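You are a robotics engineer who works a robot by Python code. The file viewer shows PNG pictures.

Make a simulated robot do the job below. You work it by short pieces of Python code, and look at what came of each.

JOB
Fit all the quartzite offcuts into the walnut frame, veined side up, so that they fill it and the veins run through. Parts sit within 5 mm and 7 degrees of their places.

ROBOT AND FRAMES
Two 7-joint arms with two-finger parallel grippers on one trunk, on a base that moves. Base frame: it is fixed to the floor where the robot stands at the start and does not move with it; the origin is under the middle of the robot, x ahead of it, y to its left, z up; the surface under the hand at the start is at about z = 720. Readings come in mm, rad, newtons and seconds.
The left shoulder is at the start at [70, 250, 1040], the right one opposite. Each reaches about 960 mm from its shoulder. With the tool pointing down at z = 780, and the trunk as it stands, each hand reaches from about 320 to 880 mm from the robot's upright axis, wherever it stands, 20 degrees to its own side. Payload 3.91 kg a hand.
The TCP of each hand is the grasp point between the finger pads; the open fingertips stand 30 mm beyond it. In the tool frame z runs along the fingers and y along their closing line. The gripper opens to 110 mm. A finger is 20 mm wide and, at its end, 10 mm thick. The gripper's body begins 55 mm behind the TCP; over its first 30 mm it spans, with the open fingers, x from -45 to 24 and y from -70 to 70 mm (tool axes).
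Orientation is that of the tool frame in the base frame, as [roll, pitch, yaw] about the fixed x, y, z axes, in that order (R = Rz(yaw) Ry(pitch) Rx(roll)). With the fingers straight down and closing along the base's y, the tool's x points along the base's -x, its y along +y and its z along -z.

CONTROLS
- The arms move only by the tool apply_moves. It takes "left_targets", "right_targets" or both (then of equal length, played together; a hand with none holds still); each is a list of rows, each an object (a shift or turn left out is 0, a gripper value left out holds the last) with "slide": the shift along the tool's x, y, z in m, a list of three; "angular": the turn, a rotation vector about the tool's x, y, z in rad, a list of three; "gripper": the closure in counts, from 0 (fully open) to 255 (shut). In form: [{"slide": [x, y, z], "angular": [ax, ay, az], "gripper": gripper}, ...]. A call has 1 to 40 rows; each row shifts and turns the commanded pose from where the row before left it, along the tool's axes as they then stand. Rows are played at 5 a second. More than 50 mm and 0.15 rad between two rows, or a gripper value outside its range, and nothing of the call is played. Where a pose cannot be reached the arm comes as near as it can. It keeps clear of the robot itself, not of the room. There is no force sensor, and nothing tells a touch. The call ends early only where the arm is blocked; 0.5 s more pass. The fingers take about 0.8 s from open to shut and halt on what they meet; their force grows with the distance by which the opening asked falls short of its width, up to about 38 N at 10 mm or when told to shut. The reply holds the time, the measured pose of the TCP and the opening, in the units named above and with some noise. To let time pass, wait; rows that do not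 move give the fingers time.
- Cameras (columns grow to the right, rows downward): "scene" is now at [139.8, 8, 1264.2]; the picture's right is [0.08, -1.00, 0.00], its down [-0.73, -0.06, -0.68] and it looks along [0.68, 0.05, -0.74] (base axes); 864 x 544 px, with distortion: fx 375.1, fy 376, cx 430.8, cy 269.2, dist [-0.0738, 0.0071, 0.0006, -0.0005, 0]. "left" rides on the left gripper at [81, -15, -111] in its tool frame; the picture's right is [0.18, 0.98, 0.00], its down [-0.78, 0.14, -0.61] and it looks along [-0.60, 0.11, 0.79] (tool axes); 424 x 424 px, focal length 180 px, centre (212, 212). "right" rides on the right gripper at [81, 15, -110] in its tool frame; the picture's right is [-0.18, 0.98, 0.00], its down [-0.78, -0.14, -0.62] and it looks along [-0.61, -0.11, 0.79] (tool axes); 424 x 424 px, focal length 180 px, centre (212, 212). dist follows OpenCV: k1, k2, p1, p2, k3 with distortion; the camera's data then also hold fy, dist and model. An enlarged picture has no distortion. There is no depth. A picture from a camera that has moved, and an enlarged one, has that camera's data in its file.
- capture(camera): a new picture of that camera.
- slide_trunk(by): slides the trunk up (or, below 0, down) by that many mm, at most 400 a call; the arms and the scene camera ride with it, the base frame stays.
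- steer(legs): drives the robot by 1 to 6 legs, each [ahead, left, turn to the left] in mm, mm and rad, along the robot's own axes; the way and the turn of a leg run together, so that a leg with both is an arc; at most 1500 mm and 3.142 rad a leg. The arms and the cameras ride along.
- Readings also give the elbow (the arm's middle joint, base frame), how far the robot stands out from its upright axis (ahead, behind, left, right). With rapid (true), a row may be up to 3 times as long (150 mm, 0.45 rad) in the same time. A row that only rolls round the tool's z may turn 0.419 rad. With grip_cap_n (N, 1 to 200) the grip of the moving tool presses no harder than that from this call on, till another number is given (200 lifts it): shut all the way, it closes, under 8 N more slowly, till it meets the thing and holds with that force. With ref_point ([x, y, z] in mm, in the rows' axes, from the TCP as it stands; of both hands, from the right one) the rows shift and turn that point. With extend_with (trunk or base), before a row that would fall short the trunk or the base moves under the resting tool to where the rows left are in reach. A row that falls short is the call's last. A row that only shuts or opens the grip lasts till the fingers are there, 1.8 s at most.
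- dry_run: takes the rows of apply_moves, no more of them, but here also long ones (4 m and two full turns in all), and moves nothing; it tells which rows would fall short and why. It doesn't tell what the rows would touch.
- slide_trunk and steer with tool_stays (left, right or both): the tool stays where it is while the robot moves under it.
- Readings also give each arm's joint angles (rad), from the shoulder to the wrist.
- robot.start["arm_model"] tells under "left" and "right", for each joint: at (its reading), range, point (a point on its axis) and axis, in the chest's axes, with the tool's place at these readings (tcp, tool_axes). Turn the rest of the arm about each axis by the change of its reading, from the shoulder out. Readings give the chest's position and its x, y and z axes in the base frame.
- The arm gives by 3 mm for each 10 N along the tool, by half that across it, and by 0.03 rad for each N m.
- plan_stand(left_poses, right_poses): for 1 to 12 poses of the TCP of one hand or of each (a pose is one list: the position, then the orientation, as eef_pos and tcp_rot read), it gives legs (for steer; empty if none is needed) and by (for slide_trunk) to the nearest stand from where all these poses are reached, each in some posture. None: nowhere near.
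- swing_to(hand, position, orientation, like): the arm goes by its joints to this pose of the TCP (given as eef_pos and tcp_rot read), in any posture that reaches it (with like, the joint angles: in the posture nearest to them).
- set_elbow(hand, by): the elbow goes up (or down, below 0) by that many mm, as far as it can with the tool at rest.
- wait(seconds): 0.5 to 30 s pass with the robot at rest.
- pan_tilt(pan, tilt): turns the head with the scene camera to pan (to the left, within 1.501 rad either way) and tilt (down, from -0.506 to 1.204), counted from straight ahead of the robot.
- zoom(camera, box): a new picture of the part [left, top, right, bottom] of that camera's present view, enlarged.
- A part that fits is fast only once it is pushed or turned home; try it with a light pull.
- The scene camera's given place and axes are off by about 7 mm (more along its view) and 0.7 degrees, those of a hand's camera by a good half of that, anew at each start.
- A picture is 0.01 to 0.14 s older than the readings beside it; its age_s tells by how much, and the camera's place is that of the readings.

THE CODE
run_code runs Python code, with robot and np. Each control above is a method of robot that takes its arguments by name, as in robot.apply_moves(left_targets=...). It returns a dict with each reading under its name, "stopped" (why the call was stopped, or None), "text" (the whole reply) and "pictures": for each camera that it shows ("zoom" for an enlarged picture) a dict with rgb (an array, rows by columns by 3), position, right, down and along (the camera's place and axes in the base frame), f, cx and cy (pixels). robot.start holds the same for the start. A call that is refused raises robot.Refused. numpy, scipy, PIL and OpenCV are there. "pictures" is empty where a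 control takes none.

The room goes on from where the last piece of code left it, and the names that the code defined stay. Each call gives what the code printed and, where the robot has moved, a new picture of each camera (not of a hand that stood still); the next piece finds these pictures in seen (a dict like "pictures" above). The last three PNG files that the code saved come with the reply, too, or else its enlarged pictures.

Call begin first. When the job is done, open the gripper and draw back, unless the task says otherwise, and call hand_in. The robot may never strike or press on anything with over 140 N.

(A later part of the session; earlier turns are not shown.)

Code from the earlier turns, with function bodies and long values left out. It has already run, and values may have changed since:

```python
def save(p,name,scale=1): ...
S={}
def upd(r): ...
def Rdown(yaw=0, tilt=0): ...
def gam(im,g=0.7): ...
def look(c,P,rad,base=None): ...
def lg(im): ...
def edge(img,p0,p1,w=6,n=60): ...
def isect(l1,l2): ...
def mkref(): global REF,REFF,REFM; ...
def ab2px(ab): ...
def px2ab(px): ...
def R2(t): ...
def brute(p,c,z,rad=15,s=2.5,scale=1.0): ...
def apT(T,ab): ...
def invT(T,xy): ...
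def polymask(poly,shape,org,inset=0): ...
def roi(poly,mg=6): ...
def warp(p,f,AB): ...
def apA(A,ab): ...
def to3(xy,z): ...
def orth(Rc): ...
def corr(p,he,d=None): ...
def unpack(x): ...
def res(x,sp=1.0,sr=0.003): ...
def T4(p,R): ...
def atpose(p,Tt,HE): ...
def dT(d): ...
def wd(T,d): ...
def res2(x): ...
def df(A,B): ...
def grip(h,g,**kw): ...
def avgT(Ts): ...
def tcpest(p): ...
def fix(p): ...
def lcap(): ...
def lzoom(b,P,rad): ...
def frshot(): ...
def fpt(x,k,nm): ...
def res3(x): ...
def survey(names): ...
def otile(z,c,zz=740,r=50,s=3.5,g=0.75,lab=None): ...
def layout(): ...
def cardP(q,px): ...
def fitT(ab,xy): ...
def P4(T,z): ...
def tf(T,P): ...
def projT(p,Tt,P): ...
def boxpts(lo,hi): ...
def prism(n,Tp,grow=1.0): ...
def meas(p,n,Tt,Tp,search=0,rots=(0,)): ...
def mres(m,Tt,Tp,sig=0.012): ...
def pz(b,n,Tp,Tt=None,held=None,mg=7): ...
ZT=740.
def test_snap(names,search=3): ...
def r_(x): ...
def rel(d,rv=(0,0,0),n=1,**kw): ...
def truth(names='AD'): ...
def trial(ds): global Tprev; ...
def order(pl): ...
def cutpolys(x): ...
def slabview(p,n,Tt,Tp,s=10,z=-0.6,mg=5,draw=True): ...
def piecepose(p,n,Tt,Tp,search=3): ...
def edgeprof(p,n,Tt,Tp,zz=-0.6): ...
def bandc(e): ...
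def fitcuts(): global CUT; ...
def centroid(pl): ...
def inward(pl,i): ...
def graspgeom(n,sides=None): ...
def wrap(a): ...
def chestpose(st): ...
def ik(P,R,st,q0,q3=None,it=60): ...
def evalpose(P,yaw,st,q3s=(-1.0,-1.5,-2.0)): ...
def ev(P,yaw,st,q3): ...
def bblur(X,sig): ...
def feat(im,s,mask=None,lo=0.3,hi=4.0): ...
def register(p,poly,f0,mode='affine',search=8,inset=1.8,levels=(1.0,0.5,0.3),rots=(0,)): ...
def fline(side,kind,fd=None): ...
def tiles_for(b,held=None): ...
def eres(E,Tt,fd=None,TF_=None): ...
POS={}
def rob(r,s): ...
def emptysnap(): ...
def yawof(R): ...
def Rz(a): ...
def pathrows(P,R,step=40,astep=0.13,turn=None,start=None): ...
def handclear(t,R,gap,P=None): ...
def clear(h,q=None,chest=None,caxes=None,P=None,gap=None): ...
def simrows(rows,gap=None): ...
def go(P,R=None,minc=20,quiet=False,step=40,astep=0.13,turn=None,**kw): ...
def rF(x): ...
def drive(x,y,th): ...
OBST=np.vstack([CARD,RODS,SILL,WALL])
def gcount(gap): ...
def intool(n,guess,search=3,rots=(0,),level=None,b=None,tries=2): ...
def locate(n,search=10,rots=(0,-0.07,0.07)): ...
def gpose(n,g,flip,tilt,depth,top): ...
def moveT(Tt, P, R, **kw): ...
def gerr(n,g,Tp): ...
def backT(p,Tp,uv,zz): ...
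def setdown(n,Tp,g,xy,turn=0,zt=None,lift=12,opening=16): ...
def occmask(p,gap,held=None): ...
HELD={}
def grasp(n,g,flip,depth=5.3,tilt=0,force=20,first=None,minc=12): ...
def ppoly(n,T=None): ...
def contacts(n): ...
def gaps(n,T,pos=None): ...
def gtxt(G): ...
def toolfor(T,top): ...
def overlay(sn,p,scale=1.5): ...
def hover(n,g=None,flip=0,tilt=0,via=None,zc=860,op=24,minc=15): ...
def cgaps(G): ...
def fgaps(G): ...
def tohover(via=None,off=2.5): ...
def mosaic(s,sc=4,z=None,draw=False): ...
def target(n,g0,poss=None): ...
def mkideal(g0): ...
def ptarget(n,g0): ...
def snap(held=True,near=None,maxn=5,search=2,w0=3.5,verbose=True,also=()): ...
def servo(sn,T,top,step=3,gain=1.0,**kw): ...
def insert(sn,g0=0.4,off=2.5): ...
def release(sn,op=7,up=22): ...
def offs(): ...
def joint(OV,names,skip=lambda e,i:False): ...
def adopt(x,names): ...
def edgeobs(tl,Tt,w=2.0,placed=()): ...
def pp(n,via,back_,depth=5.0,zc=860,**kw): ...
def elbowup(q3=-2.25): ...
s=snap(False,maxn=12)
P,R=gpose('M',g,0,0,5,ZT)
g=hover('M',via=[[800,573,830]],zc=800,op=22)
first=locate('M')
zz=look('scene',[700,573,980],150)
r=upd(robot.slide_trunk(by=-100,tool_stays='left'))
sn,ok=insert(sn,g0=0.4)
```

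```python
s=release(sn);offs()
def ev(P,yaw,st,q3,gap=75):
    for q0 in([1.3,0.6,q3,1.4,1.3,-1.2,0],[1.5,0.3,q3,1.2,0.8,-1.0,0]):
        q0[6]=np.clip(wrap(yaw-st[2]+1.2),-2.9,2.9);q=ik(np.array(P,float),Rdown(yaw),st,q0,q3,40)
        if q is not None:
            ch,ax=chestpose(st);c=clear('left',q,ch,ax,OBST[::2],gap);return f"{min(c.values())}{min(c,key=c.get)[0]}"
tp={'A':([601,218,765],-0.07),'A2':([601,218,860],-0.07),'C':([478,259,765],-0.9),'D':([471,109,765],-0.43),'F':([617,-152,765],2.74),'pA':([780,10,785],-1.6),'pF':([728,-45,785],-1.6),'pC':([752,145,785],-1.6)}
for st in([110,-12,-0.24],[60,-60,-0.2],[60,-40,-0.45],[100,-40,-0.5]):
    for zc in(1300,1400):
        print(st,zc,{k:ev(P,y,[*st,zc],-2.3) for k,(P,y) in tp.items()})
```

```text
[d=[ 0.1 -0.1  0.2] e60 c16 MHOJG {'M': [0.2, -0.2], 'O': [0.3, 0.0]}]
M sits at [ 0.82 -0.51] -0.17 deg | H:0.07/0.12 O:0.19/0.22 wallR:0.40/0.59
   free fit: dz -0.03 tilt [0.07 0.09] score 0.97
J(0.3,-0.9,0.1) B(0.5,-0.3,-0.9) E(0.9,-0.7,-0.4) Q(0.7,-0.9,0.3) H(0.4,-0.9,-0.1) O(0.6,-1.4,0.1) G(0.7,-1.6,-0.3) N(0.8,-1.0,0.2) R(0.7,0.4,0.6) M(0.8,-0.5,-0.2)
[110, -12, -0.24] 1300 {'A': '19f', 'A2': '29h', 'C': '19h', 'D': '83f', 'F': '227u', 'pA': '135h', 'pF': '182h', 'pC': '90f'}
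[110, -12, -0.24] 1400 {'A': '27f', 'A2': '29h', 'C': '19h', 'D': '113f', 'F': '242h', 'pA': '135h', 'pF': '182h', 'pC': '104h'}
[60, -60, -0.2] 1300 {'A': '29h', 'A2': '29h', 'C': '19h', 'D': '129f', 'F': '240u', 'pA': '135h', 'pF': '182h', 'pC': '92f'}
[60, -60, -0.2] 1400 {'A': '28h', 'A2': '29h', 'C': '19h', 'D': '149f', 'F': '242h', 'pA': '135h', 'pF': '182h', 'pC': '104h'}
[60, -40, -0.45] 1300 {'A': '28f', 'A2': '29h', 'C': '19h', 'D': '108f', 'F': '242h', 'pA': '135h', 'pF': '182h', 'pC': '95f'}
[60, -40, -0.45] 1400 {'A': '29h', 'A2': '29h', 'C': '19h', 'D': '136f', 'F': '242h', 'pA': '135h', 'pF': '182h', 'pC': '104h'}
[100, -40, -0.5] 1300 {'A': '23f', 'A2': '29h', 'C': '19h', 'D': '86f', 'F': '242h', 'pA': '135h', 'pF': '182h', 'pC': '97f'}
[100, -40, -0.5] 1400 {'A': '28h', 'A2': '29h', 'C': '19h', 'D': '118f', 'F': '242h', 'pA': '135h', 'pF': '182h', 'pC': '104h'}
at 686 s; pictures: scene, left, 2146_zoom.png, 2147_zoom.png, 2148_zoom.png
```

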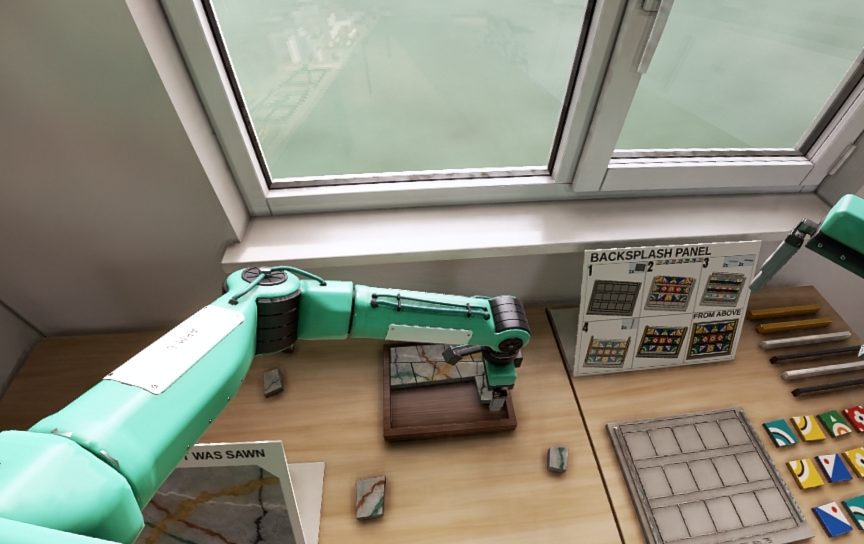

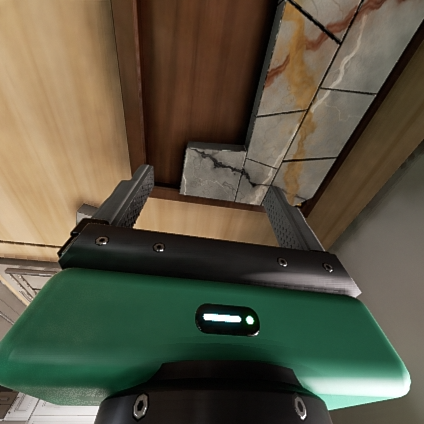

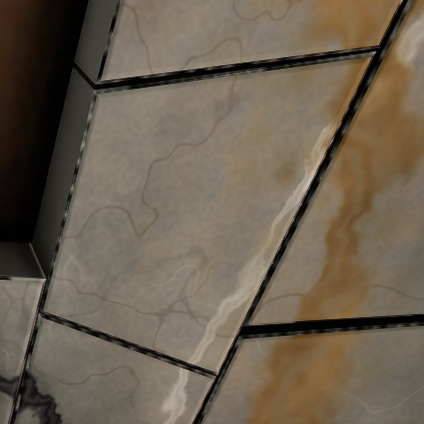

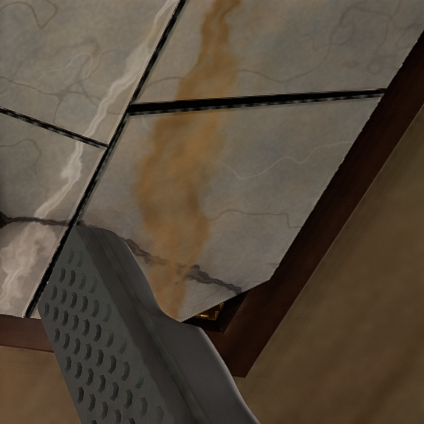

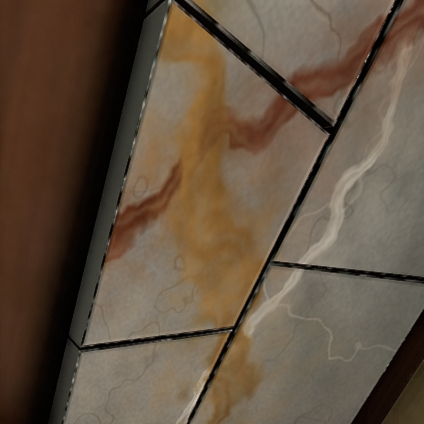

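```python
go([760,60,950],Rdown(-1.0),quiet=True);upd(robot.slide_trunk(by=50))
drive(150,110,-0.2);drive(60,-60,-0.2);go([600,60,920],Rdown(-0.07));elbowup(-2.3)
g=hover('A',via=[[600,150,830]],zc=800,op=22);first=locate('A');print(gerr('A',g,first[1]))
zz=look('scene',[600,260,850],150);save(gam(zz['rgb']),'a.png')
```

```text
base [144.0, 109.3, -0.207] tcp [603.4, 16.3, 1001.1] {'upper': 154, 'fore': 159, 'wrist': 276, 'hand': 241}
base [58.7, -61.2, -0.206] tcp [518.7, -155.4, 1000.3] {'upper': 188, 'fore': 201, 'wrist': 426, 'hand': 374}
at [601.7  61.2 917.8] yaw -0.07 {'upper': 202, 'fore': 154, 'wrist': 211, 'hand': 180} q [ 1.   0.8 -1.5  1.9  1.1 -1.3  1.2]
q [ 1.57  0.71 -2.25  1.86  1.33 -0.92  1.37]
at [601.8 217.4 793.4] yaw -0.07 {'upper': 251, 'fore': 37, 'wrist': 42, 'hand': 23} q [ 1.2  1.  -2.1  1.6  1.2 -0.8  1. ]
A score 0.99 at [602.8 218.8 740.3] moved [-0.3  0.8]
centre [-0.1  2.1] depth -22.8 turn 0.3 tilt [ 0.35 -0.04]
at 702 s; pictures: scene, right, left, a.png
```

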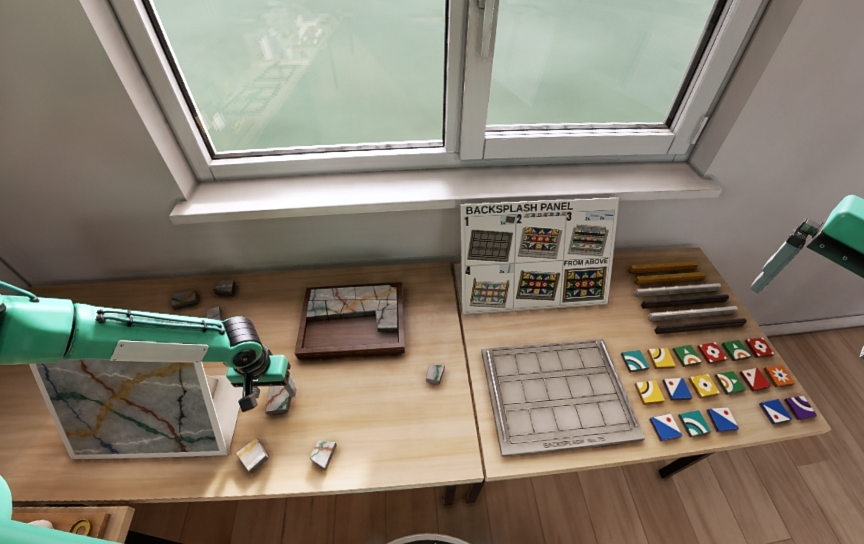

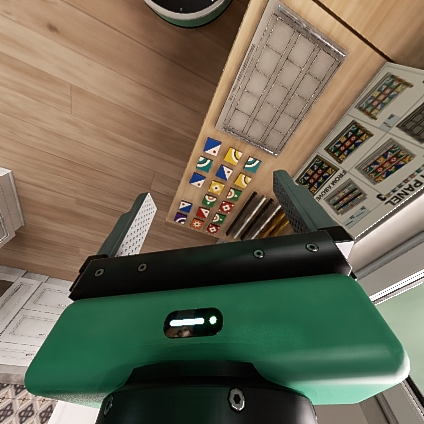

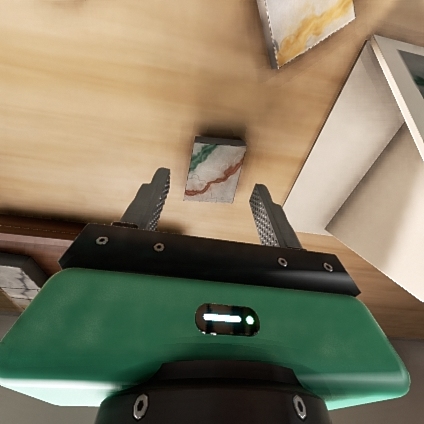

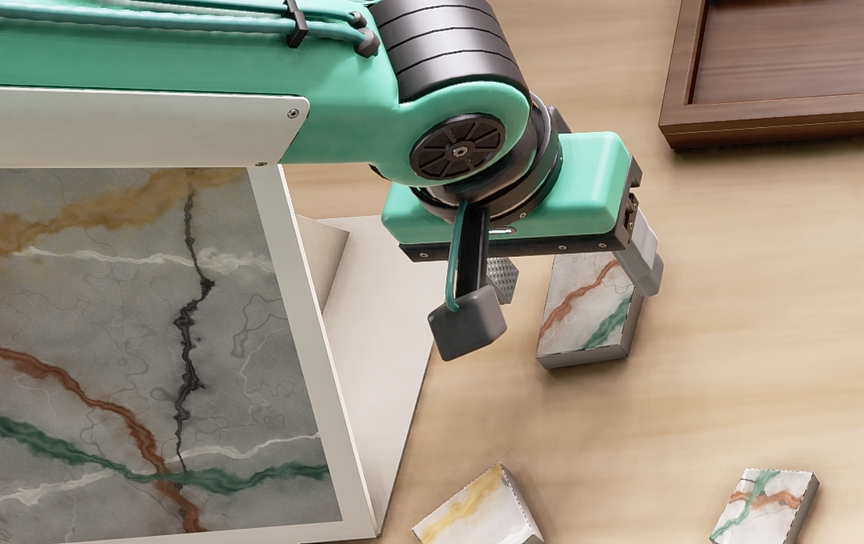

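```python
z=grasp('A',g,0,depth=5.3,first=first,minc=15);print(clear('left'))
go([600,150,810],step=20);go([650,80,860],Rdown(-0.8),step=30)
sn=tohover();sn,ok=insert(sn,g0=0.35);print(ok)
save(overlay(sn,sn['zh'],1.5),'a.png')
```

```text
A score 0.99 at [603.1 219.  740.3] moved [0.3 0.2]
   centre [-2.1  0.2] depth 4.4 turn -0.1 tilt [-0.04  0.44]
A score 0.99 at [603.6 219.4 740.6] moved [0.5 0.4]
   centre [0.3 0.4] depth 4.9 turn -0.1 tilt [ 0.03 -0.03]
shut 51.3 of 50.7 0.99 centre [ 1.  -0.1] depth 4.8 turn -0.1 tilt [0.22 0.03]
lifted 0.99 centre [ 1.  -0.1] depth 4.8 turn -0.1 tilt [0.29 0.06]
{'upper': 242, 'fore': 32, 'wrist': 40, 'hand': 21}
at [600.8 148.5 813.3] yaw -0.08 {'upper': 236, 'fore': 88, 'wrist': 115, 'hand': 92} q [ 1.3  0.9 -2.1  1.7  1.2 -0.8  1.2]
at [647.6  81.8 860.2] yaw -0.8 {'upper': 245, 'fore': 147, 'wrist': 185, 'hand': 149} q [ 1.4  0.7 -2.1  1.6  1.3 -0.9  0.4]
at [780.8  15.7 832.5] yaw -1.63 {'upper': 201, 'fore': 152, 'wrist': 148, 'hand': 129} q [ 1.3  0.4 -2.   1.   1.6 -1.  -0.8]
A [-0.49  2.15] -0.24deg top 32.5 tip 27.6 tilt [0.  0.1] dep 4.8 | G:1.36/1.33 O:1.42/1.60 M:3.24/3.33 [d=[ 1.  -0.2 -1. ] e57 c9 GMHBN {}]
A [-1.49  1.43] -0.24deg top 32.0 tip 27.1 tilt [0.  0.1] dep 4.9 | G:2.38/2.36 O:2.45/2.63 M:2.62/2.71 [d=[-0.1  0.3 -0.5] e58 c7 GMHBN {}]
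A [-1.22  1.26] -0.22deg top 17.4 tip 12.5 tilt [-0.   0.1] dep 4.8 | G:2.08/2.04 O:2.19/2.36 M:2.43/2.45 [d=[ 0.4  0.2 -0.2] e54 c15 GMBNE {}]
A [-0.21  0.06] -0.23deg top 17.0 tip 12.0 tilt [-0.   0.1] dep 4.8 | G:1.09/1.05 O:1.24/1.41 M:1.14/1.17 [d=[ 0.5  0.  -0.4] e55 c13 GBNER {'R': [-0.2, -0.1]}]
A [ 0.8  -0.88] -0.22deg top 16.4 tip 11.5 tilt [-0.   0.2] dep 4.8 | G:0.12/0.08 O:0.26/0.43 M:0.11/0.13 [d=[ 0.4 -0.1 -0.7] e55 c15 GMBNE {}]
   lag [ 0.3 -0.3 -1. ]
True
at 720 s; pictures: scene, left, a.png
```

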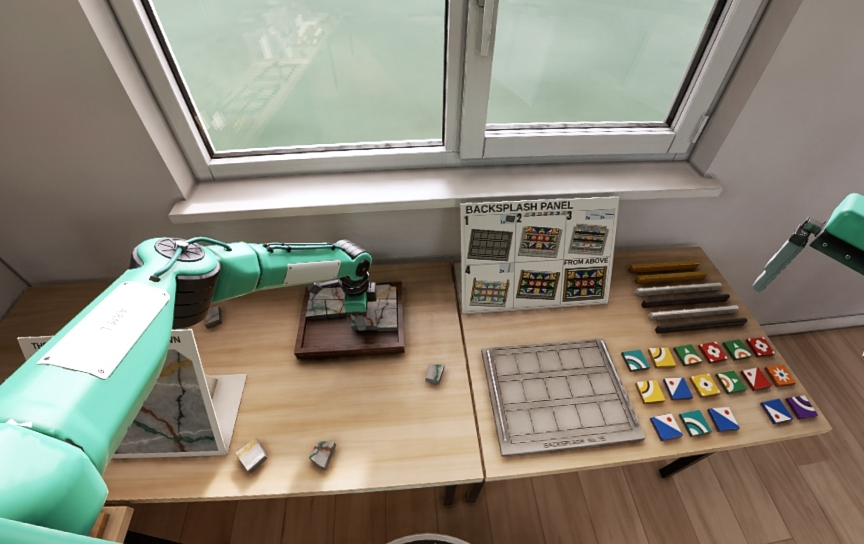

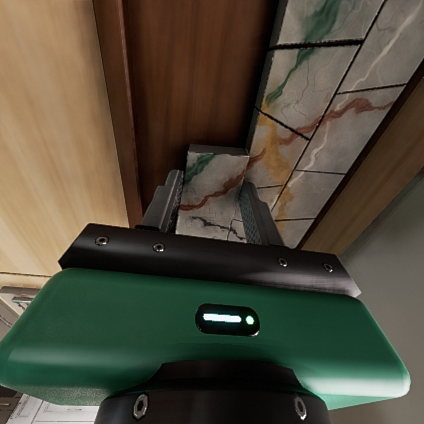

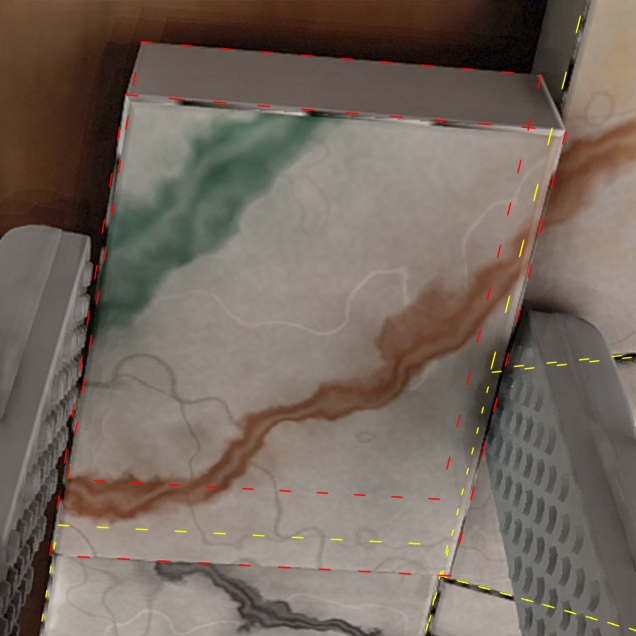

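```python
s=release(sn);offs()
sn=pp('F',[[680,-60,880,-2.6]],[[660,-100,850,-2.5]],zc=840)
sn,ok=insert(sn,g0=0.35);print(ok)
save(overlay(sn,sn['zh'],1.5),'a.png')
```

```text
[d=[ 0.6  0.1 -0.8] e49 c17 AOGMH {'A': [0.2, -0.4], 'M': [0.0, -0.3]}]
A sits at [ 0.96 -1.28] -0.13 deg | G:0.09/0.02 O:0.12/0.21 M:0.06/-0.01
   free fit: dz 0.11 tilt [-0.04  0.1 ] score 0.99
J(0.3,-0.9,0.1) B(0.5,-0.3,-0.9) E(0.9,-0.6,-0.3) Q(0.7,-0.9,0.3) H(0.4,-0.8,-0.1) O(0.6,-1.3,0.0) G(0.6,-1.5,-0.2) N(0.7,-1.0,0.2) R(0.5,0.3,0.6) M(0.8,-0.8,-0.2) A(1.0,-1.3,-0.1)
at [ 616.6 -151.9  793.6] yaw 2.73 {'upper': 231, 'fore': 242, 'wrist': 294, 'hand': 241} q [ 1.3  0.2 -2.1  1.3  1.4 -0.9 -2.1]
F score 0.99 at [ 623.1 -150.9  739.8] moved [3.9 2. ]
F score 0.99 at [ 623.6 -151.2  740.5] moved [ 0.5 -0.4]
   centre [-0.1  0.2] depth 5.2 turn -0.0 tilt [0.13 0.26]
shut 34.7 of 34.9 0.99 centre [0.1 0.1] depth 5.3 turn 0.1 tilt [-0.36 -0.3 ]
lifted 0.99 centre [0.1 0.1] depth 5.3 turn 0.1 tilt [-0.34 -0.3 ]
at [730.2 -46.9 835.6] yaw -1.65 {'upper': 207, 'fore': 192, 'wrist': 191, 'hand': 175} q [ 1.3  0.4 -2.   1.2  1.6 -1.  -0.6]
F [-1.22  2.53] 0.07deg top 33.6 tip 27.9 tilt [ 0.6 -0.5] dep 5.5 | M:2.83/2.60 wallR:3.55/3.51 wallN:-0.23/-0.28 [d=[ 0.9 -0.  -0.1] e47 c10 MAHOG {}]
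F [-1.16  1.28] -0.44deg top 21.0 tip 15.3 tilt [ 0.2 -0. ] dep 5.6 | M:2.39/2.56 wallR:2.17/2.42 wallN:-0.36/-0.07 [d=[-0.   0.3 -0.3] e44 c9 MAHOG {}]
F [ 0.66 -0.97] 0.07deg top 20.2 tip 14.5 tilt [-0.4  0.1] dep 5.3 | M:0.60/0.36 wallR:0.05/0.01 wallN:1.64/1.60 [d=[ 0.  -0.2 -0.8] e45 c9 MAHOG {}]
F [ 0.73 -0.65] 0.07deg top 21.2 tip 15.3 tilt [-0.5  0. ] dep 5.5 | M:0.54/0.30 wallR:0.37/0.33 wallN:1.71/1.67 [d=[-0.2  0.4 -0.2] e45 c8 MAHOG {}]
F [ 0.48 -0.  ] 0.06deg top 16.2 tip 10.6 tilt [0.2 0.3] dep 5.5 | M:0.84/0.60 wallR:1.02/0.98 wallN:1.47/1.43 [d=[-0.2  0.4 -0.2] e44 c9 MAHOG {}]
F [ 1.26 -0.94] 0.04deg top 16.8 tip 11.2 tilt [ 0.3 -0.5] dep 5.4 | M:-0.00/-0.18 wallR:0.07/0.05 wallN:2.23/2.21 [d=[-0.   0.7 -0.5] e44 c11 MAHOG {}]
   lag [0.4 0.7 0.4]
True
at 751 s; pictures: scene, left, a.png
```

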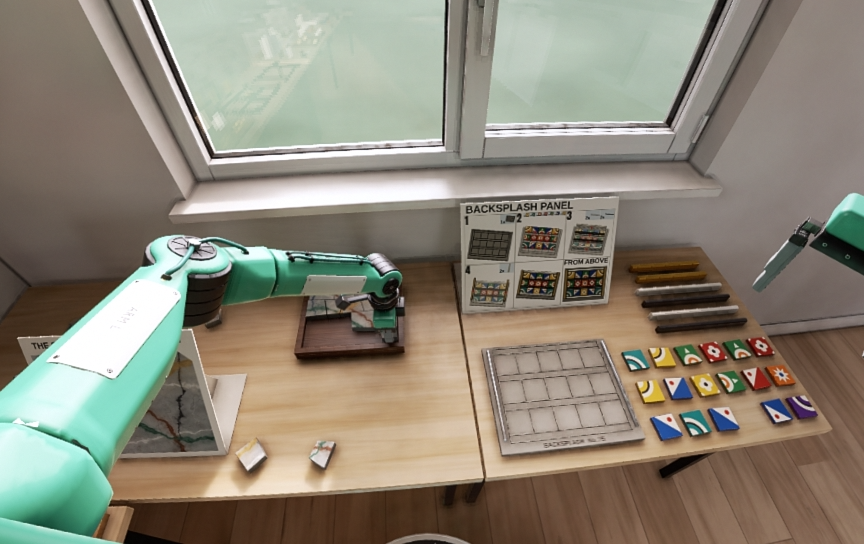

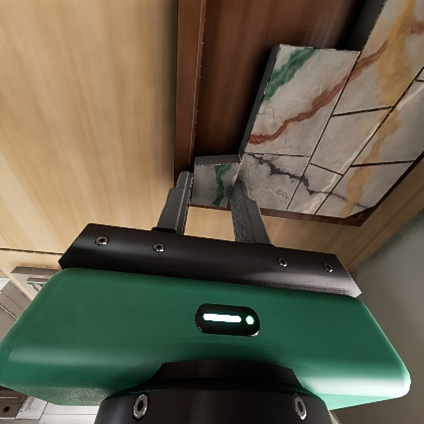

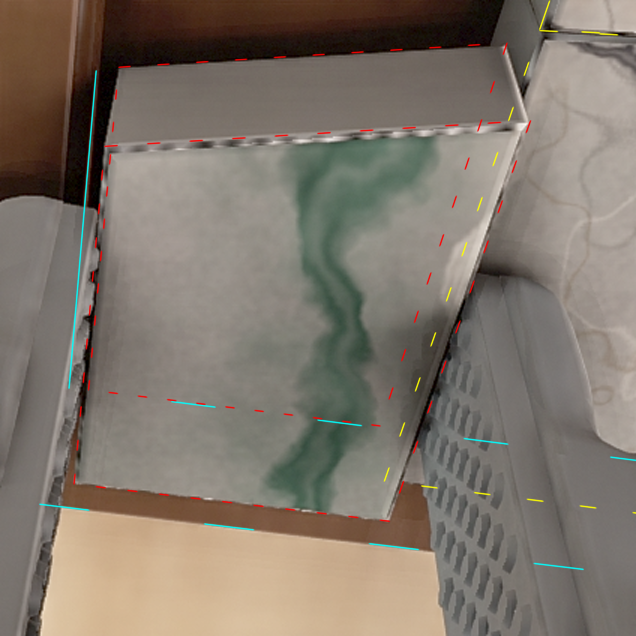

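```python
sn=servo(sn,ptarget('F',0.5),16.3,step=1,gain=0.8)
s=release(sn)
sn=pp('D',[[600,50,880,-0.8]],[[600,50,860,-1.0]],zc=840)
sn,ok=insert(sn,g0=0.4);print(ok)
save(overlay(sn,sn['zh'],1.5),'a.png')
```

```text
F [ 1.34 -0.97] 0.04deg top 15.4 tip 9.9 tilt [ 0.2 -0.1] dep 5.3 | M:-0.09/-0.26 wallR:0.05/0.02 wallN:2.31/2.29 [d=[ 0.1  1.  -0.6] e44 c11 MAHOG {}]
[d=[ 0.9 -0.1 -1.1] e55 c13 FMAHO {'F': [-0.2, 0.1]}]
F sits at [ 1.15 -0.88] -0.02 deg | M:0.14/0.04 wallR:0.12/0.13 wallN:2.11/2.12
   free fit: dz 0.02 tilt [0.44 0.1 ] score 0.99
at [470.3 109.9 792.3] yaw -0.43 {'upper': 210, 'fore': 147, 'wrist': 185, 'hand': 149} q [ 1.1  0.8 -2.2  1.9  0.8 -0.9  1.2]
D score 0.98 at [470.  110.6 740. ] moved [0.9 0.9]
D score 0.98 at [469.3 110.2 739.8] moved [-0.8 -0.4]
   centre [-0.7  1.3] depth 6.7 turn -0.1 tilt [0.29 0.08]
D score 0.98 at [469.6 109.8 739.7] moved [ 0.3 -0.3]
   centre [ 0.2 -0.3] depth 5.7 turn -0.1 tilt [0.31 0.12]
D score 0.98 at [470.4 110.3 739.9] moved [0.7 0.5]
   centre [-0.3 -0.1] depth 4.7 turn 0.4 tilt [-0.29 -0.23]
shut 38.3 of 38.3 0.98 centre [-0.3  0. ] depth 5.4 turn 0.7 tilt [-0.19 -0.13]
lifted 0.98 centre [-0.4  0. ] depth 5.3 turn 0.7 tilt [-0.21 -0.03]
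at [730.3  -2.8 834. ] yaw -1.65 {'upper': 209, 'fore': 176, 'wrist': 193, 'hand': 177} q [ 1.3  0.4 -2.1  1.2  1.6 -0.9 -0.6]
D [0.01 1.77] -0.27deg top 32.7 tip 27.2 tilt [-0.1  0.2] dep 5.3 | A:1.49/1.57 M:1.57/1.58 F:3.23/3.41 wallN:0.84/1.10 [d=[0.5 0.  0.1] e48 c6 FAOHG {}]
D [0.43 1.85] -0.25deg top 20.5 tip 15.1 tilt [-0.   0.3] dep 5.3 | A:1.06/1.14 M:1.15/1.16 F:3.24/3.42 wallN:1.27/1.51 [d=[ 1.3 -0.7 -0.3] e37 c7 FAOHG {}]
D [ 1.18 -0.96] -0.29deg top 20.0 tip 14.7 tilt [0.  0.3] dep 5.2 | A:0.08/0.18 M:0.19/0.21 F:0.34/0.54 wallN:2.00/2.29 [d=[-0.1  0.3 -0.3] e37 c7 FAOHG {}]
D [ 0.5  -0.47] 0.25deg top 16.8 tip 11.5 tilt [-0.   0.3] dep 5.3 | A:0.98/0.77 M:0.79/0.75 F:1.10/0.95 wallN:1.58/1.34 [d=[-0.3  0.  -0. ] e35 c8 FAOHG {}]
D [ 0.59 -0.42] 0.28deg top 17.0 tip 11.6 tilt [-0.   0.2] dep 5.4 | A:0.89/0.67 M:0.70/0.66 F:1.13/0.97 wallN:1.68/1.41 [d=[-0.3 -0.  -0. ] e35 c7 FAOHG {}]
D [ 1.45 -1.44] 0.27deg top 16.6 tip 11.3 tilt [0.  0.2] dep 5.2 | A:-0.05/-0.26 M:-0.24/-0.28 F:-0.06/-0.21 wallN:2.54/2.29 [d=[-0.3  1.   0.4] e36 c8 FAOHG {}]
   lag [-0.5 -0.6  0.3]
True
at 783 s; pictures: scene, left, a.png
```

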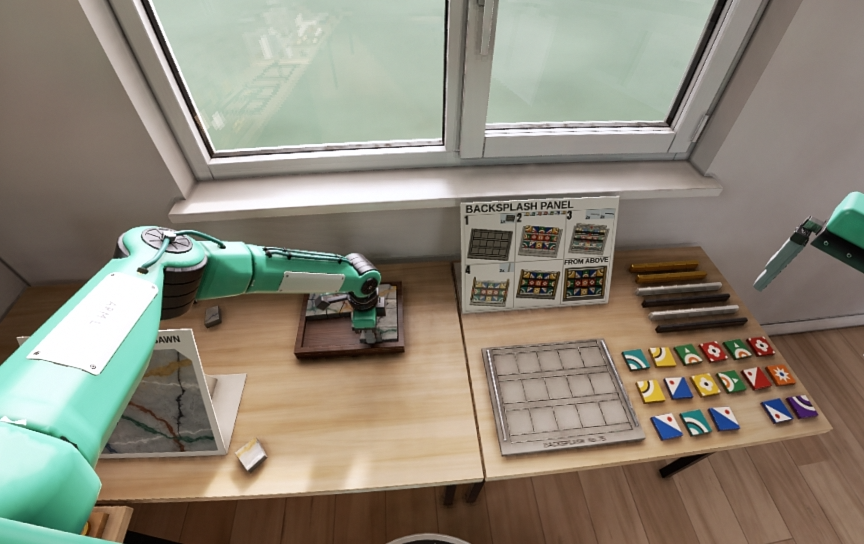

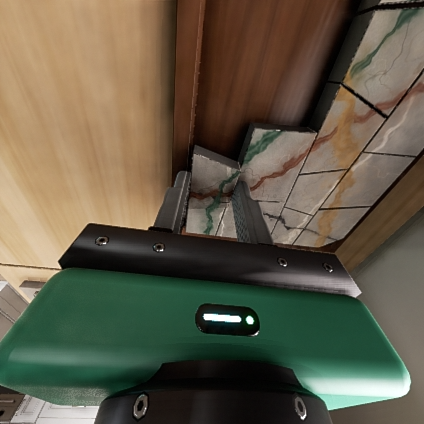

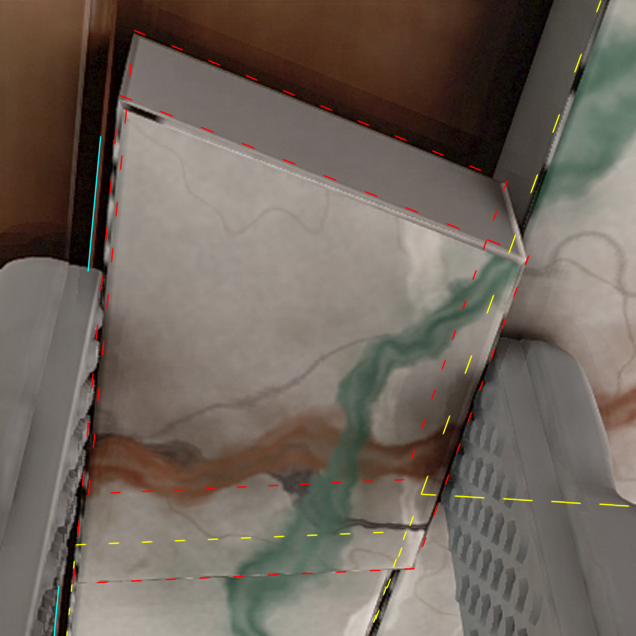

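```python
print(HELD.get('n'), list(POS))
sn=snap()
assert HELD['n']=='D' and 14.5<sn['top']<18 and cgaps(sn['G']).min()>-0.6 and cgaps(sn['G']).max()<1.2
s=release(sn);offs();save(mosaic(s,3),'a.png')
```

```text
D ['J', 'B', 'E', 'Q', 'H', 'O', 'G', 'N', 'R', 'M', 'A', 'F']
D [ 1.45 -1.41] 0.28deg top 16.7 tip 11.3 tilt [0.  0.1] dep 5.3 | A:-0.04/-0.26 M:-0.24/-0.28 F:-0.02/-0.18 wallN:2.55/2.28 [d=[-0.4  1.   0.5] e35 c9 FAOHG {}]
[d=[-0.   1.1 -0. ] e63 c8 DFAMO {'D': [-0.0, 0.2]}]
D sits at [ 1.43 -1.18] 0.28 deg | A:0.05/-0.15 M:-0.09/-0.12 F:0.22/0.03 wallN:2.53/2.25
   free fit: dz -0.22 tilt [ 0.03 -0.05] score 0.99
J(0.3,-0.9,0.1) B(0.5,-0.3,-0.9) E(0.9,-0.6,-0.3) Q(0.7,-0.9,0.3) H(0.3,-1.0,-0.1) O(0.6,-1.4,0.1) G(0.5,-1.6,-0.2) N(0.7,-1.0,0.2) R(0.5,0.3,0.6) M(0.9,-1.0,-0.1) A(0.9,-1.4,-0.1) F(1.2,-0.9,-0.0) D(1.4,-1.2,0.3)
at 788 s; pictures: scene, left, a.png
```

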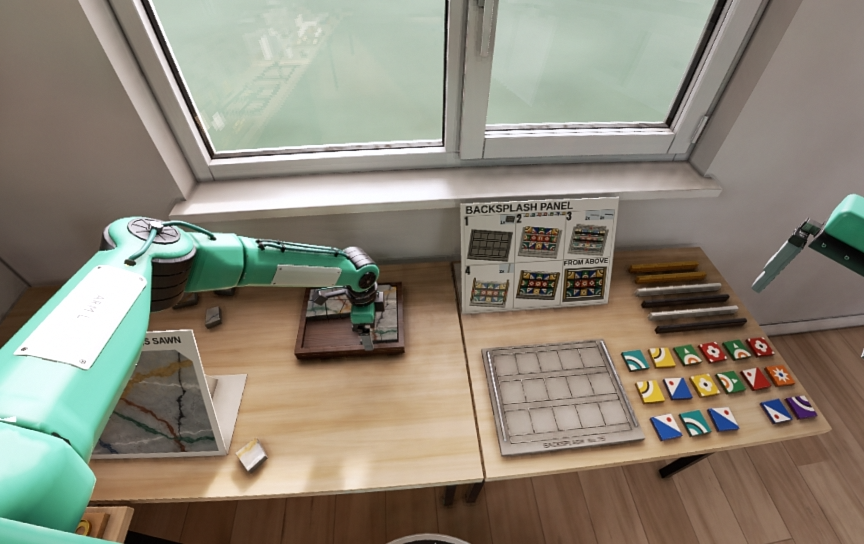

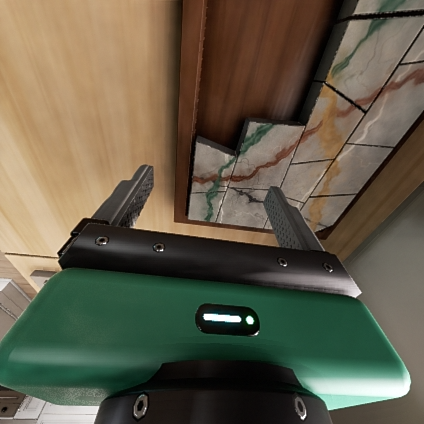

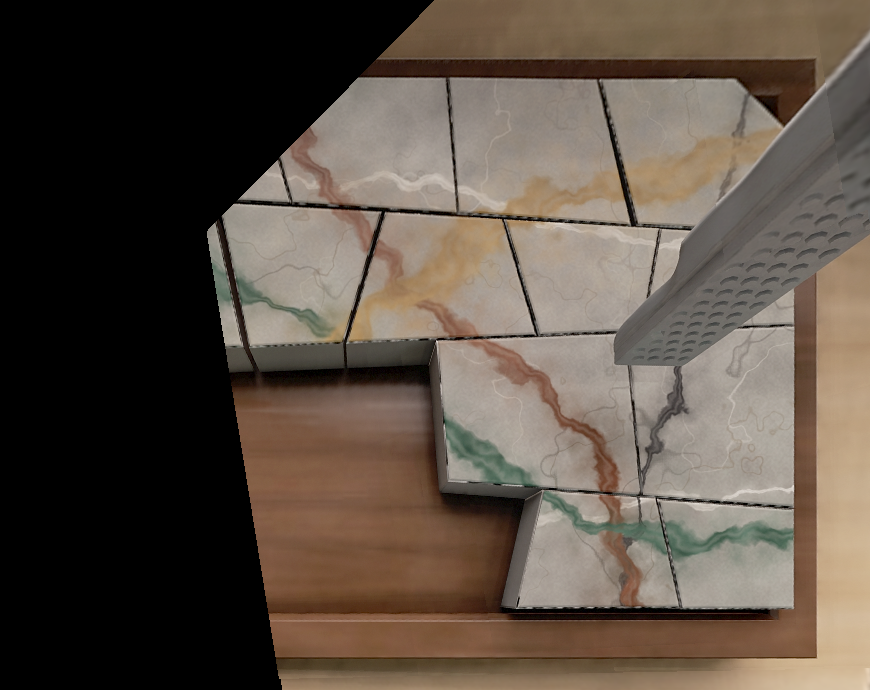

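```python
rel([0,0,35],n=2);go([590,-20,1110],Rdown(-0.5));upd(robot.slide_trunk(by=-50))
drive(150,110,-0.2);drive(300,152,-0.13);elbowup(-2.2)
go([840,450,1000],Rdown(0.6));go([850,560,900],Rdown(1.73))
g=hover('L',via=[[880,545,800]],zc=795,op=22);first=locate('L');print(gerr('L',g,first[1]));save(gam(first[3]['rgb']),'a.png',1.2)
```

```text
at [ 592.   -21.6 1109.9] yaw -0.5 {'upper': 377, 'fore': 357, 'wrist': 362, 'hand': 290} q [ 1.8  0.7 -2.   2.   1.6 -1.2  1. ]
base [149.6, 107.0, -0.202] tcp [682.0, 148.8, 1059.9] {'upper': 311, 'fore': 256, 'wrist': 200, 'hand': 127}
base [305.3, 153.2, -0.13] tcp [828.9, 231.2, 1060.8] {'upper': 284, 'fore': 175, 'wrist': 166, 'hand': 137}
q [ 1.92  0.62 -2.12  2.    1.69 -1.14  0.98]
at [840.8 453.1 998.9] yaw 0.6 {'upper': 266, 'fore': 167, 'wrist': 157, 'hand': 107} q [ 1.8  1.2 -2.1  2.   1.5 -1.2  1.6]
at [849.1 560.4 898.8] yaw 1.73 {'upper': 244, 'fore': 149, 'wrist': 128, 'hand': 96} q [ 1.5  1.3 -2.1  1.8  1.4 -1.   2.4]
Traceback (most recent call last):
  File "code85", line 5, in <module>
    g=hover('L',via=[[880,545,800]],zc=795,op=22);first=locate('L');print(gerr('L',g,first[1]));save(gam(first[3]['rgb']),'a.png',1.2)
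  File "code57", line 11, in hover
    go([P[0],P[1],zc],R,minc=minc,quiet=True);go(P,R,minc=minc);return g
    ~~^^^^^^^^^^^^^^^^^^^^^^^^^^^^^^^^^^^^^^^
  File "code44", line 43, in go
    if min(cm)<minc and min(cm)<c0-2: raise RuntimeError('would come near the card: %s'%sim[int(np.argmin(cm))])
                                      ^^^^^^^^^^^^^^^^^^^^^^^^^^^^^^^^^^^^^^^^^^^^^^^^^^^^^^^^^^^^^^^^^^^^^^^^^^
RuntimeError: would come near the card: {'upper': 171, 'fore': 30, 'wrist': 40, 'hand': 9}
at 805 s; pictures: scene, right, left
```

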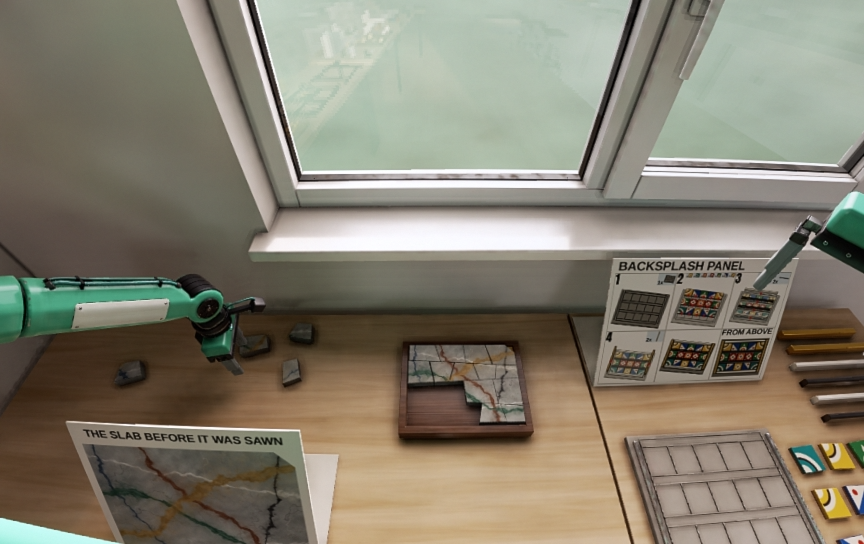

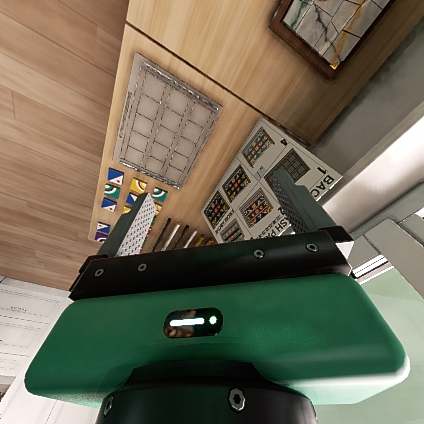

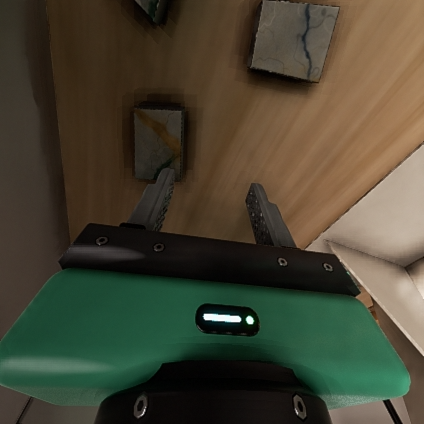

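```python
g=graspgeom('L');P,R=gpose('L',g,0,0,-11,ZT)
go([885,540,P[2]],R);go(P,R,minc=15,step=15)
first=locate('L');print(gerr('L',g,first[1]))
z=grasp('L',g,0,depth=5.3,first=first);print(clear('left'))
go([880,545,780],step=15,minc=15);go([850,560,860],step=25);save(gam(z['rgb']),'a.png',1.2)
```

```text
at [885.5 539.  781. ] yaw 1.74 {'upper': 172, 'fore': 76, 'wrist': 83, 'hand': 61} q [ 1.3  1.  -2.1  1.5  1.5 -0.8  2.4]
at [935.4 538.2 781.3] yaw 1.74 {'upper': 163, 'fore': 32, 'wrist': 42, 'hand': 21} q [ 1.3  0.9 -2.1  1.3  1.6 -0.8  2.3]
L score 0.98 at [937.5 538.4 739.9] moved [0.5 0.1]
centre [ 2.1 -1.6] depth -11.7 turn 0.1 tilt [-0.22 -0.02]
L score 0.97 at [936.8 538.6 739.9] moved [-0.8  0.3]
   centre [-0.3  0.2] depth 5.6 turn -0.4 tilt [-0.27  0.11]
shut 43.1 of 43.0 0.96 centre [-0.3  0. ] depth 5.5 turn -0.4 tilt [-0.4   0.34]
lifted 0.96 centre [-0.3  0. ] depth 5.5 turn -0.4 tilt [-0.36  0.44]
{'upper': 160, 'fore': 30, 'wrist': 40, 'hand': 26}
at [880.6 543.7 781.5] yaw 1.73 {'upper': 175, 'fore': 82, 'wrist': 88, 'hand': 66} q [ 1.3  1.  -2.1  1.5  1.5 -0.8  2.4]
at [849.3 558.2 860.1] yaw 1.73 {'upper': 224, 'fore': 129, 'wrist': 126, 'hand': 94} q [ 1.5  1.2 -2.1  1.7  1.4 -0.9  2.4]
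at 815 s; pictures: scene, left, a.png
```

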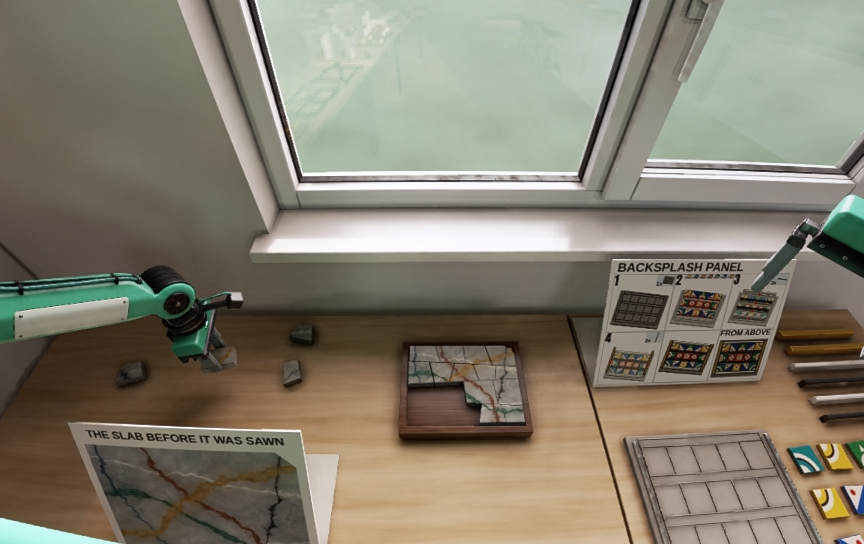

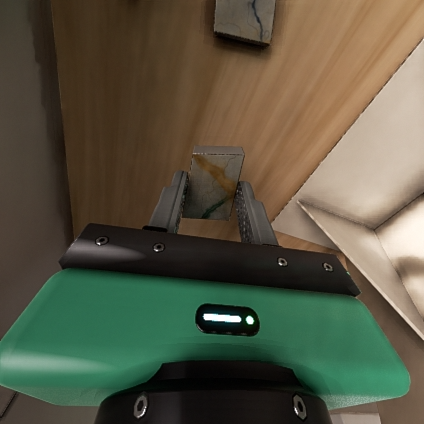

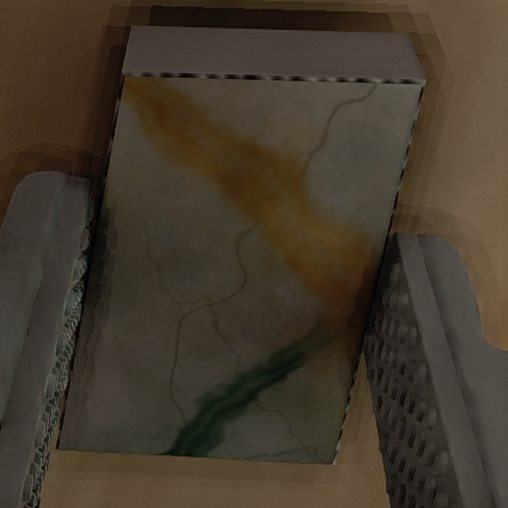

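```python
sn=tohover(via=[[840,380,865,0.3],[820,200,860,-1.2]]);sn,ok=insert(sn,g0=0.4);print(ok)
save(overlay(sn,sn['zh'],1.5),'a.png')
```

```text
at [783.7  86.4 832.4] yaw -1.64 {'upper': 181, 'fore': 153, 'wrist': 144, 'hand': 129} q [ 1.5  0.2 -2.2  1.7  1.4 -1.   0.1]
L [-0.46  0.04] 0.06deg top 32.9 tip 27.2 tilt [-0.3  0.4] dep 5.2 | G:1.51/1.38 N:1.56/1.62 R:1.83/1.87 A:1.96/1.83 [d=[0.6 0.2 0.2] e92 c14 NAREQ {'A': [0.0, 0.2]}]
L [-1.46  0.28] 0.06deg top 31.9 tip 26.1 tilt [-0.4  0.4] dep 5.2 | G:2.50/2.37 N:2.57/2.62 R:2.82/2.87 A:2.25/2.11 [d=[ 0.2 -0.1 -0.5] e91 c11 NAREQ {}]
L [-0.66  0.43] 0.02deg top 18.5 tip 13.0 tilt [-0.3 -0. ] dep 5.1 | G:1.69/1.59 N:1.73/1.81 R:1.98/2.03 A:2.32/2.21 [d=[ 0.  -0.1 -0.4] e87 c14 NREQ {}]
L [ 0.17 -0.52] 0.02deg top 17.0 tip 11.6 tilt [-0.3  0. ] dep 5.0 | G:0.90/0.79 N:0.92/1.00 R:1.18/1.23 A:1.30/1.19 [d=[ 0.3  0.1 -0.8] e86 c13 NREQ {}]
L [ 1.01 -1.43] 0.02deg top 16.6 tip 11.3 tilt [-0.3  0. ] dep 4.9 | G:0.10/-0.01 N:0.13/0.21 R:0.38/0.43 A:0.36/0.24 [d=[ 0.6 -0.3 -0.2] e87 c14 NAREQ {}]
   lag [ 0.  -0.1  0.1]
True
at 831 s; pictures: scene, left, a.png
```

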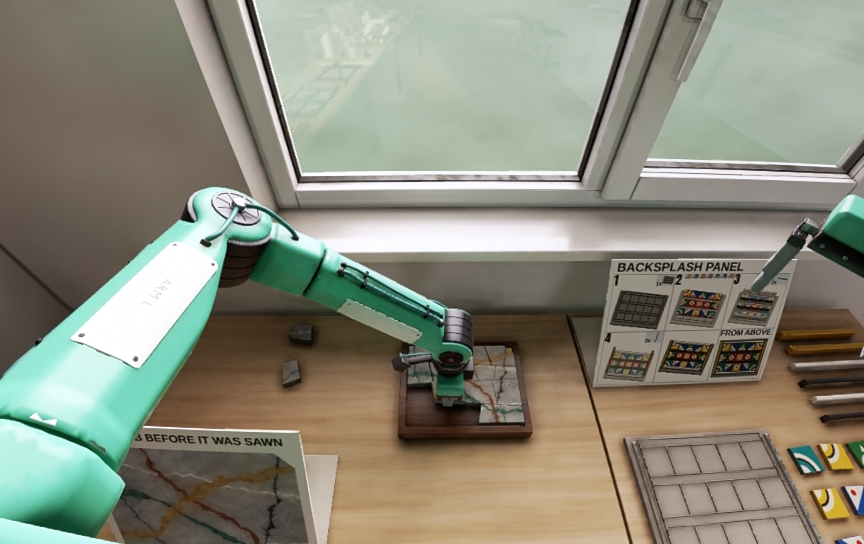

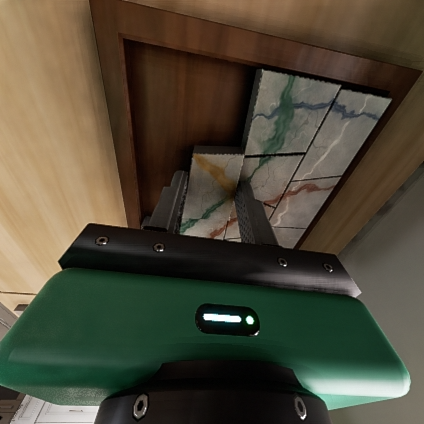

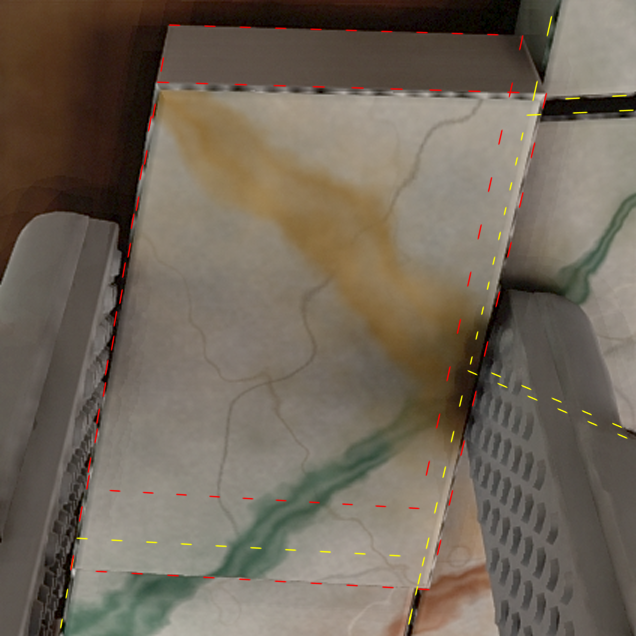

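```python
s=release(sn);offs();rel([0,0,35],n=2)
g=graspgeom('I');grip('left',gcount(g['w']+24));P,R=gpose('I',g,0,0,-12,ZT)
go([810,250,860],Rdown(-2.4));go([820,420,790],R);go(P,R,minc=15,step=15)
z=grasp('I',g,0,depth=5.0)
go([820,400,795],step=15,minc=15)
sn=tohover(via=[[810,260,850,-2.3]]);sn,ok=insert(sn,g0=0.4);print(ok)
save(overlay(sn,sn['zh'],1.5),'a.png')
```

```text
[d=[-0.8  0.1 -0.8] e73 c25 LNGAR {'L': [0.2, 0.5], 'N': [0.2, -0.0], 'G': [0.3, 0.1]}]
L sits at [ 1.22 -0.95] 0.01 deg | G:0.24/0.07 N:0.09/0.11 R:0.18/0.23 A:0.88/0.77
   free fit: dz -0.04 tilt [0.23 0.07] score 0.99
J(0.3,-0.9,0.1) B(0.5,-0.3,-0.9) E(0.9,-0.6,-0.3) Q(0.6,-0.9,0.3) H(0.3,-1.0,-0.1) O(0.6,-1.4,0.1) G(0.8,-1.5,-0.3) N(0.8,-1.0,0.0) R(0.6,0.4,0.6) M(0.9,-1.0,-0.1) A(0.9,-1.3,-0.1) F(1.2,-0.9,-0.0) D(1.4,-1.2,0.3) L(1.2,-1.0,0.0)
at [812.2 248.9 861. ] yaw -2.4 {'upper': 215, 'fore': 138, 'wrist': 132, 'hand': 94} q [ 1.5  0.6 -2.2  1.9  1.3 -1.  -0.9]
at [817.6 423.  789.9] yaw -2.92 {'upper': 173, 'fore': 96, 'wrist': 108, 'hand': 76} q [ 1.3  0.9 -2.2  1.8  1.2 -0.9 -1.8]
at [865.9 434.2 782.8] yaw -2.91 {'upper': 169, 'fore': 83, 'wrist': 76, 'hand': 33} q [ 1.3  0.9 -2.1  1.6  1.3 -0.8 -1.9]
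I score 0.96 at [862.3 433.5 739.9] moved [-0.2 -0.5]
I score 0.96 at [861.8 434.2 739.9] moved [-0.5  0.7]
   centre [0.8 0.2] depth 5.2 turn -0.3 tilt [0.13 0.04]
shut 36.3 of 36.0 0.92 centre [0.5 0.1] depth 4.2 turn -0.4 tilt [ 0.19 -0.13]
lifted 0.91 centre [0.5 0.1] depth 4.2 turn -0.4 tilt [ 0.22 -0.06]
at [821.2 397.9 793.5] yaw -2.92 {'upper': 167, 'fore': 102, 'wrist': 112, 'hand': 70} q [ 1.3  0.9 -2.1  1.8  1.2 -0.9 -1.7]
at [787.7 144.1 835.6] yaw -1.64 {'upper': 133, 'fore': 121, 'wrist': 142, 'hand': 123} q [ 1.2  0.4 -1.8  1.7  1.1 -1.2 -0.1]
I [-1.01  0.41] 0.19deg top 31.9 tip 27.6 tilt [-0.2  0.1] dep 4.2 | R:1.94/2.27 L:2.12/2.00 wallL:0.65/0.54 [d=[ 0.5 -0.2 -0.3] e48 c10 RLQE {}]
I [-0.22  1.09] 0.20deg top 20.2 tip 15.9 tilt [-0.2  0. ] dep 4.3 | R:1.17/1.44 L:2.70/2.59 wallL:-0.03/-0.15 [d=[-0.1 -0.  -0.2] e42 c4 RLQ {}]
I [ 0.56 -1.2 ] 0.17deg top 21.1 tip 16.8 tilt [-0.2  0.1] dep 4.3 | R:0.48/0.79 L:0.29/0.19 wallL:2.25/2.15 [d=[-0.4  0.7  0.5] e46 c11 RLQE {}]
I [ 1.25 -1.09] 0.20deg top 20.8 tip 16.6 tilt [-0.2  0.2] dep 4.2 | R:-0.20/0.08 L:0.30/0.18 wallL:2.15/2.04 [d=[ 0.4 -0.5 -0.3] e43 c3 RLQ {}]
I [ 1.02 -1.1 ] 0.17deg top 15.4 tip 11.1 tilt [-0.2  0.1] dep 4.3 | R:0.06/0.34 L:0.35/0.28 wallL:2.15/2.05 [d=[ 0.2  0.3 -0.7] e42 c5 RLQ {}]
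   lag [-0.7 -0.3 -0.4]
True
at 860 s; pictures: scene, left, a.png
```

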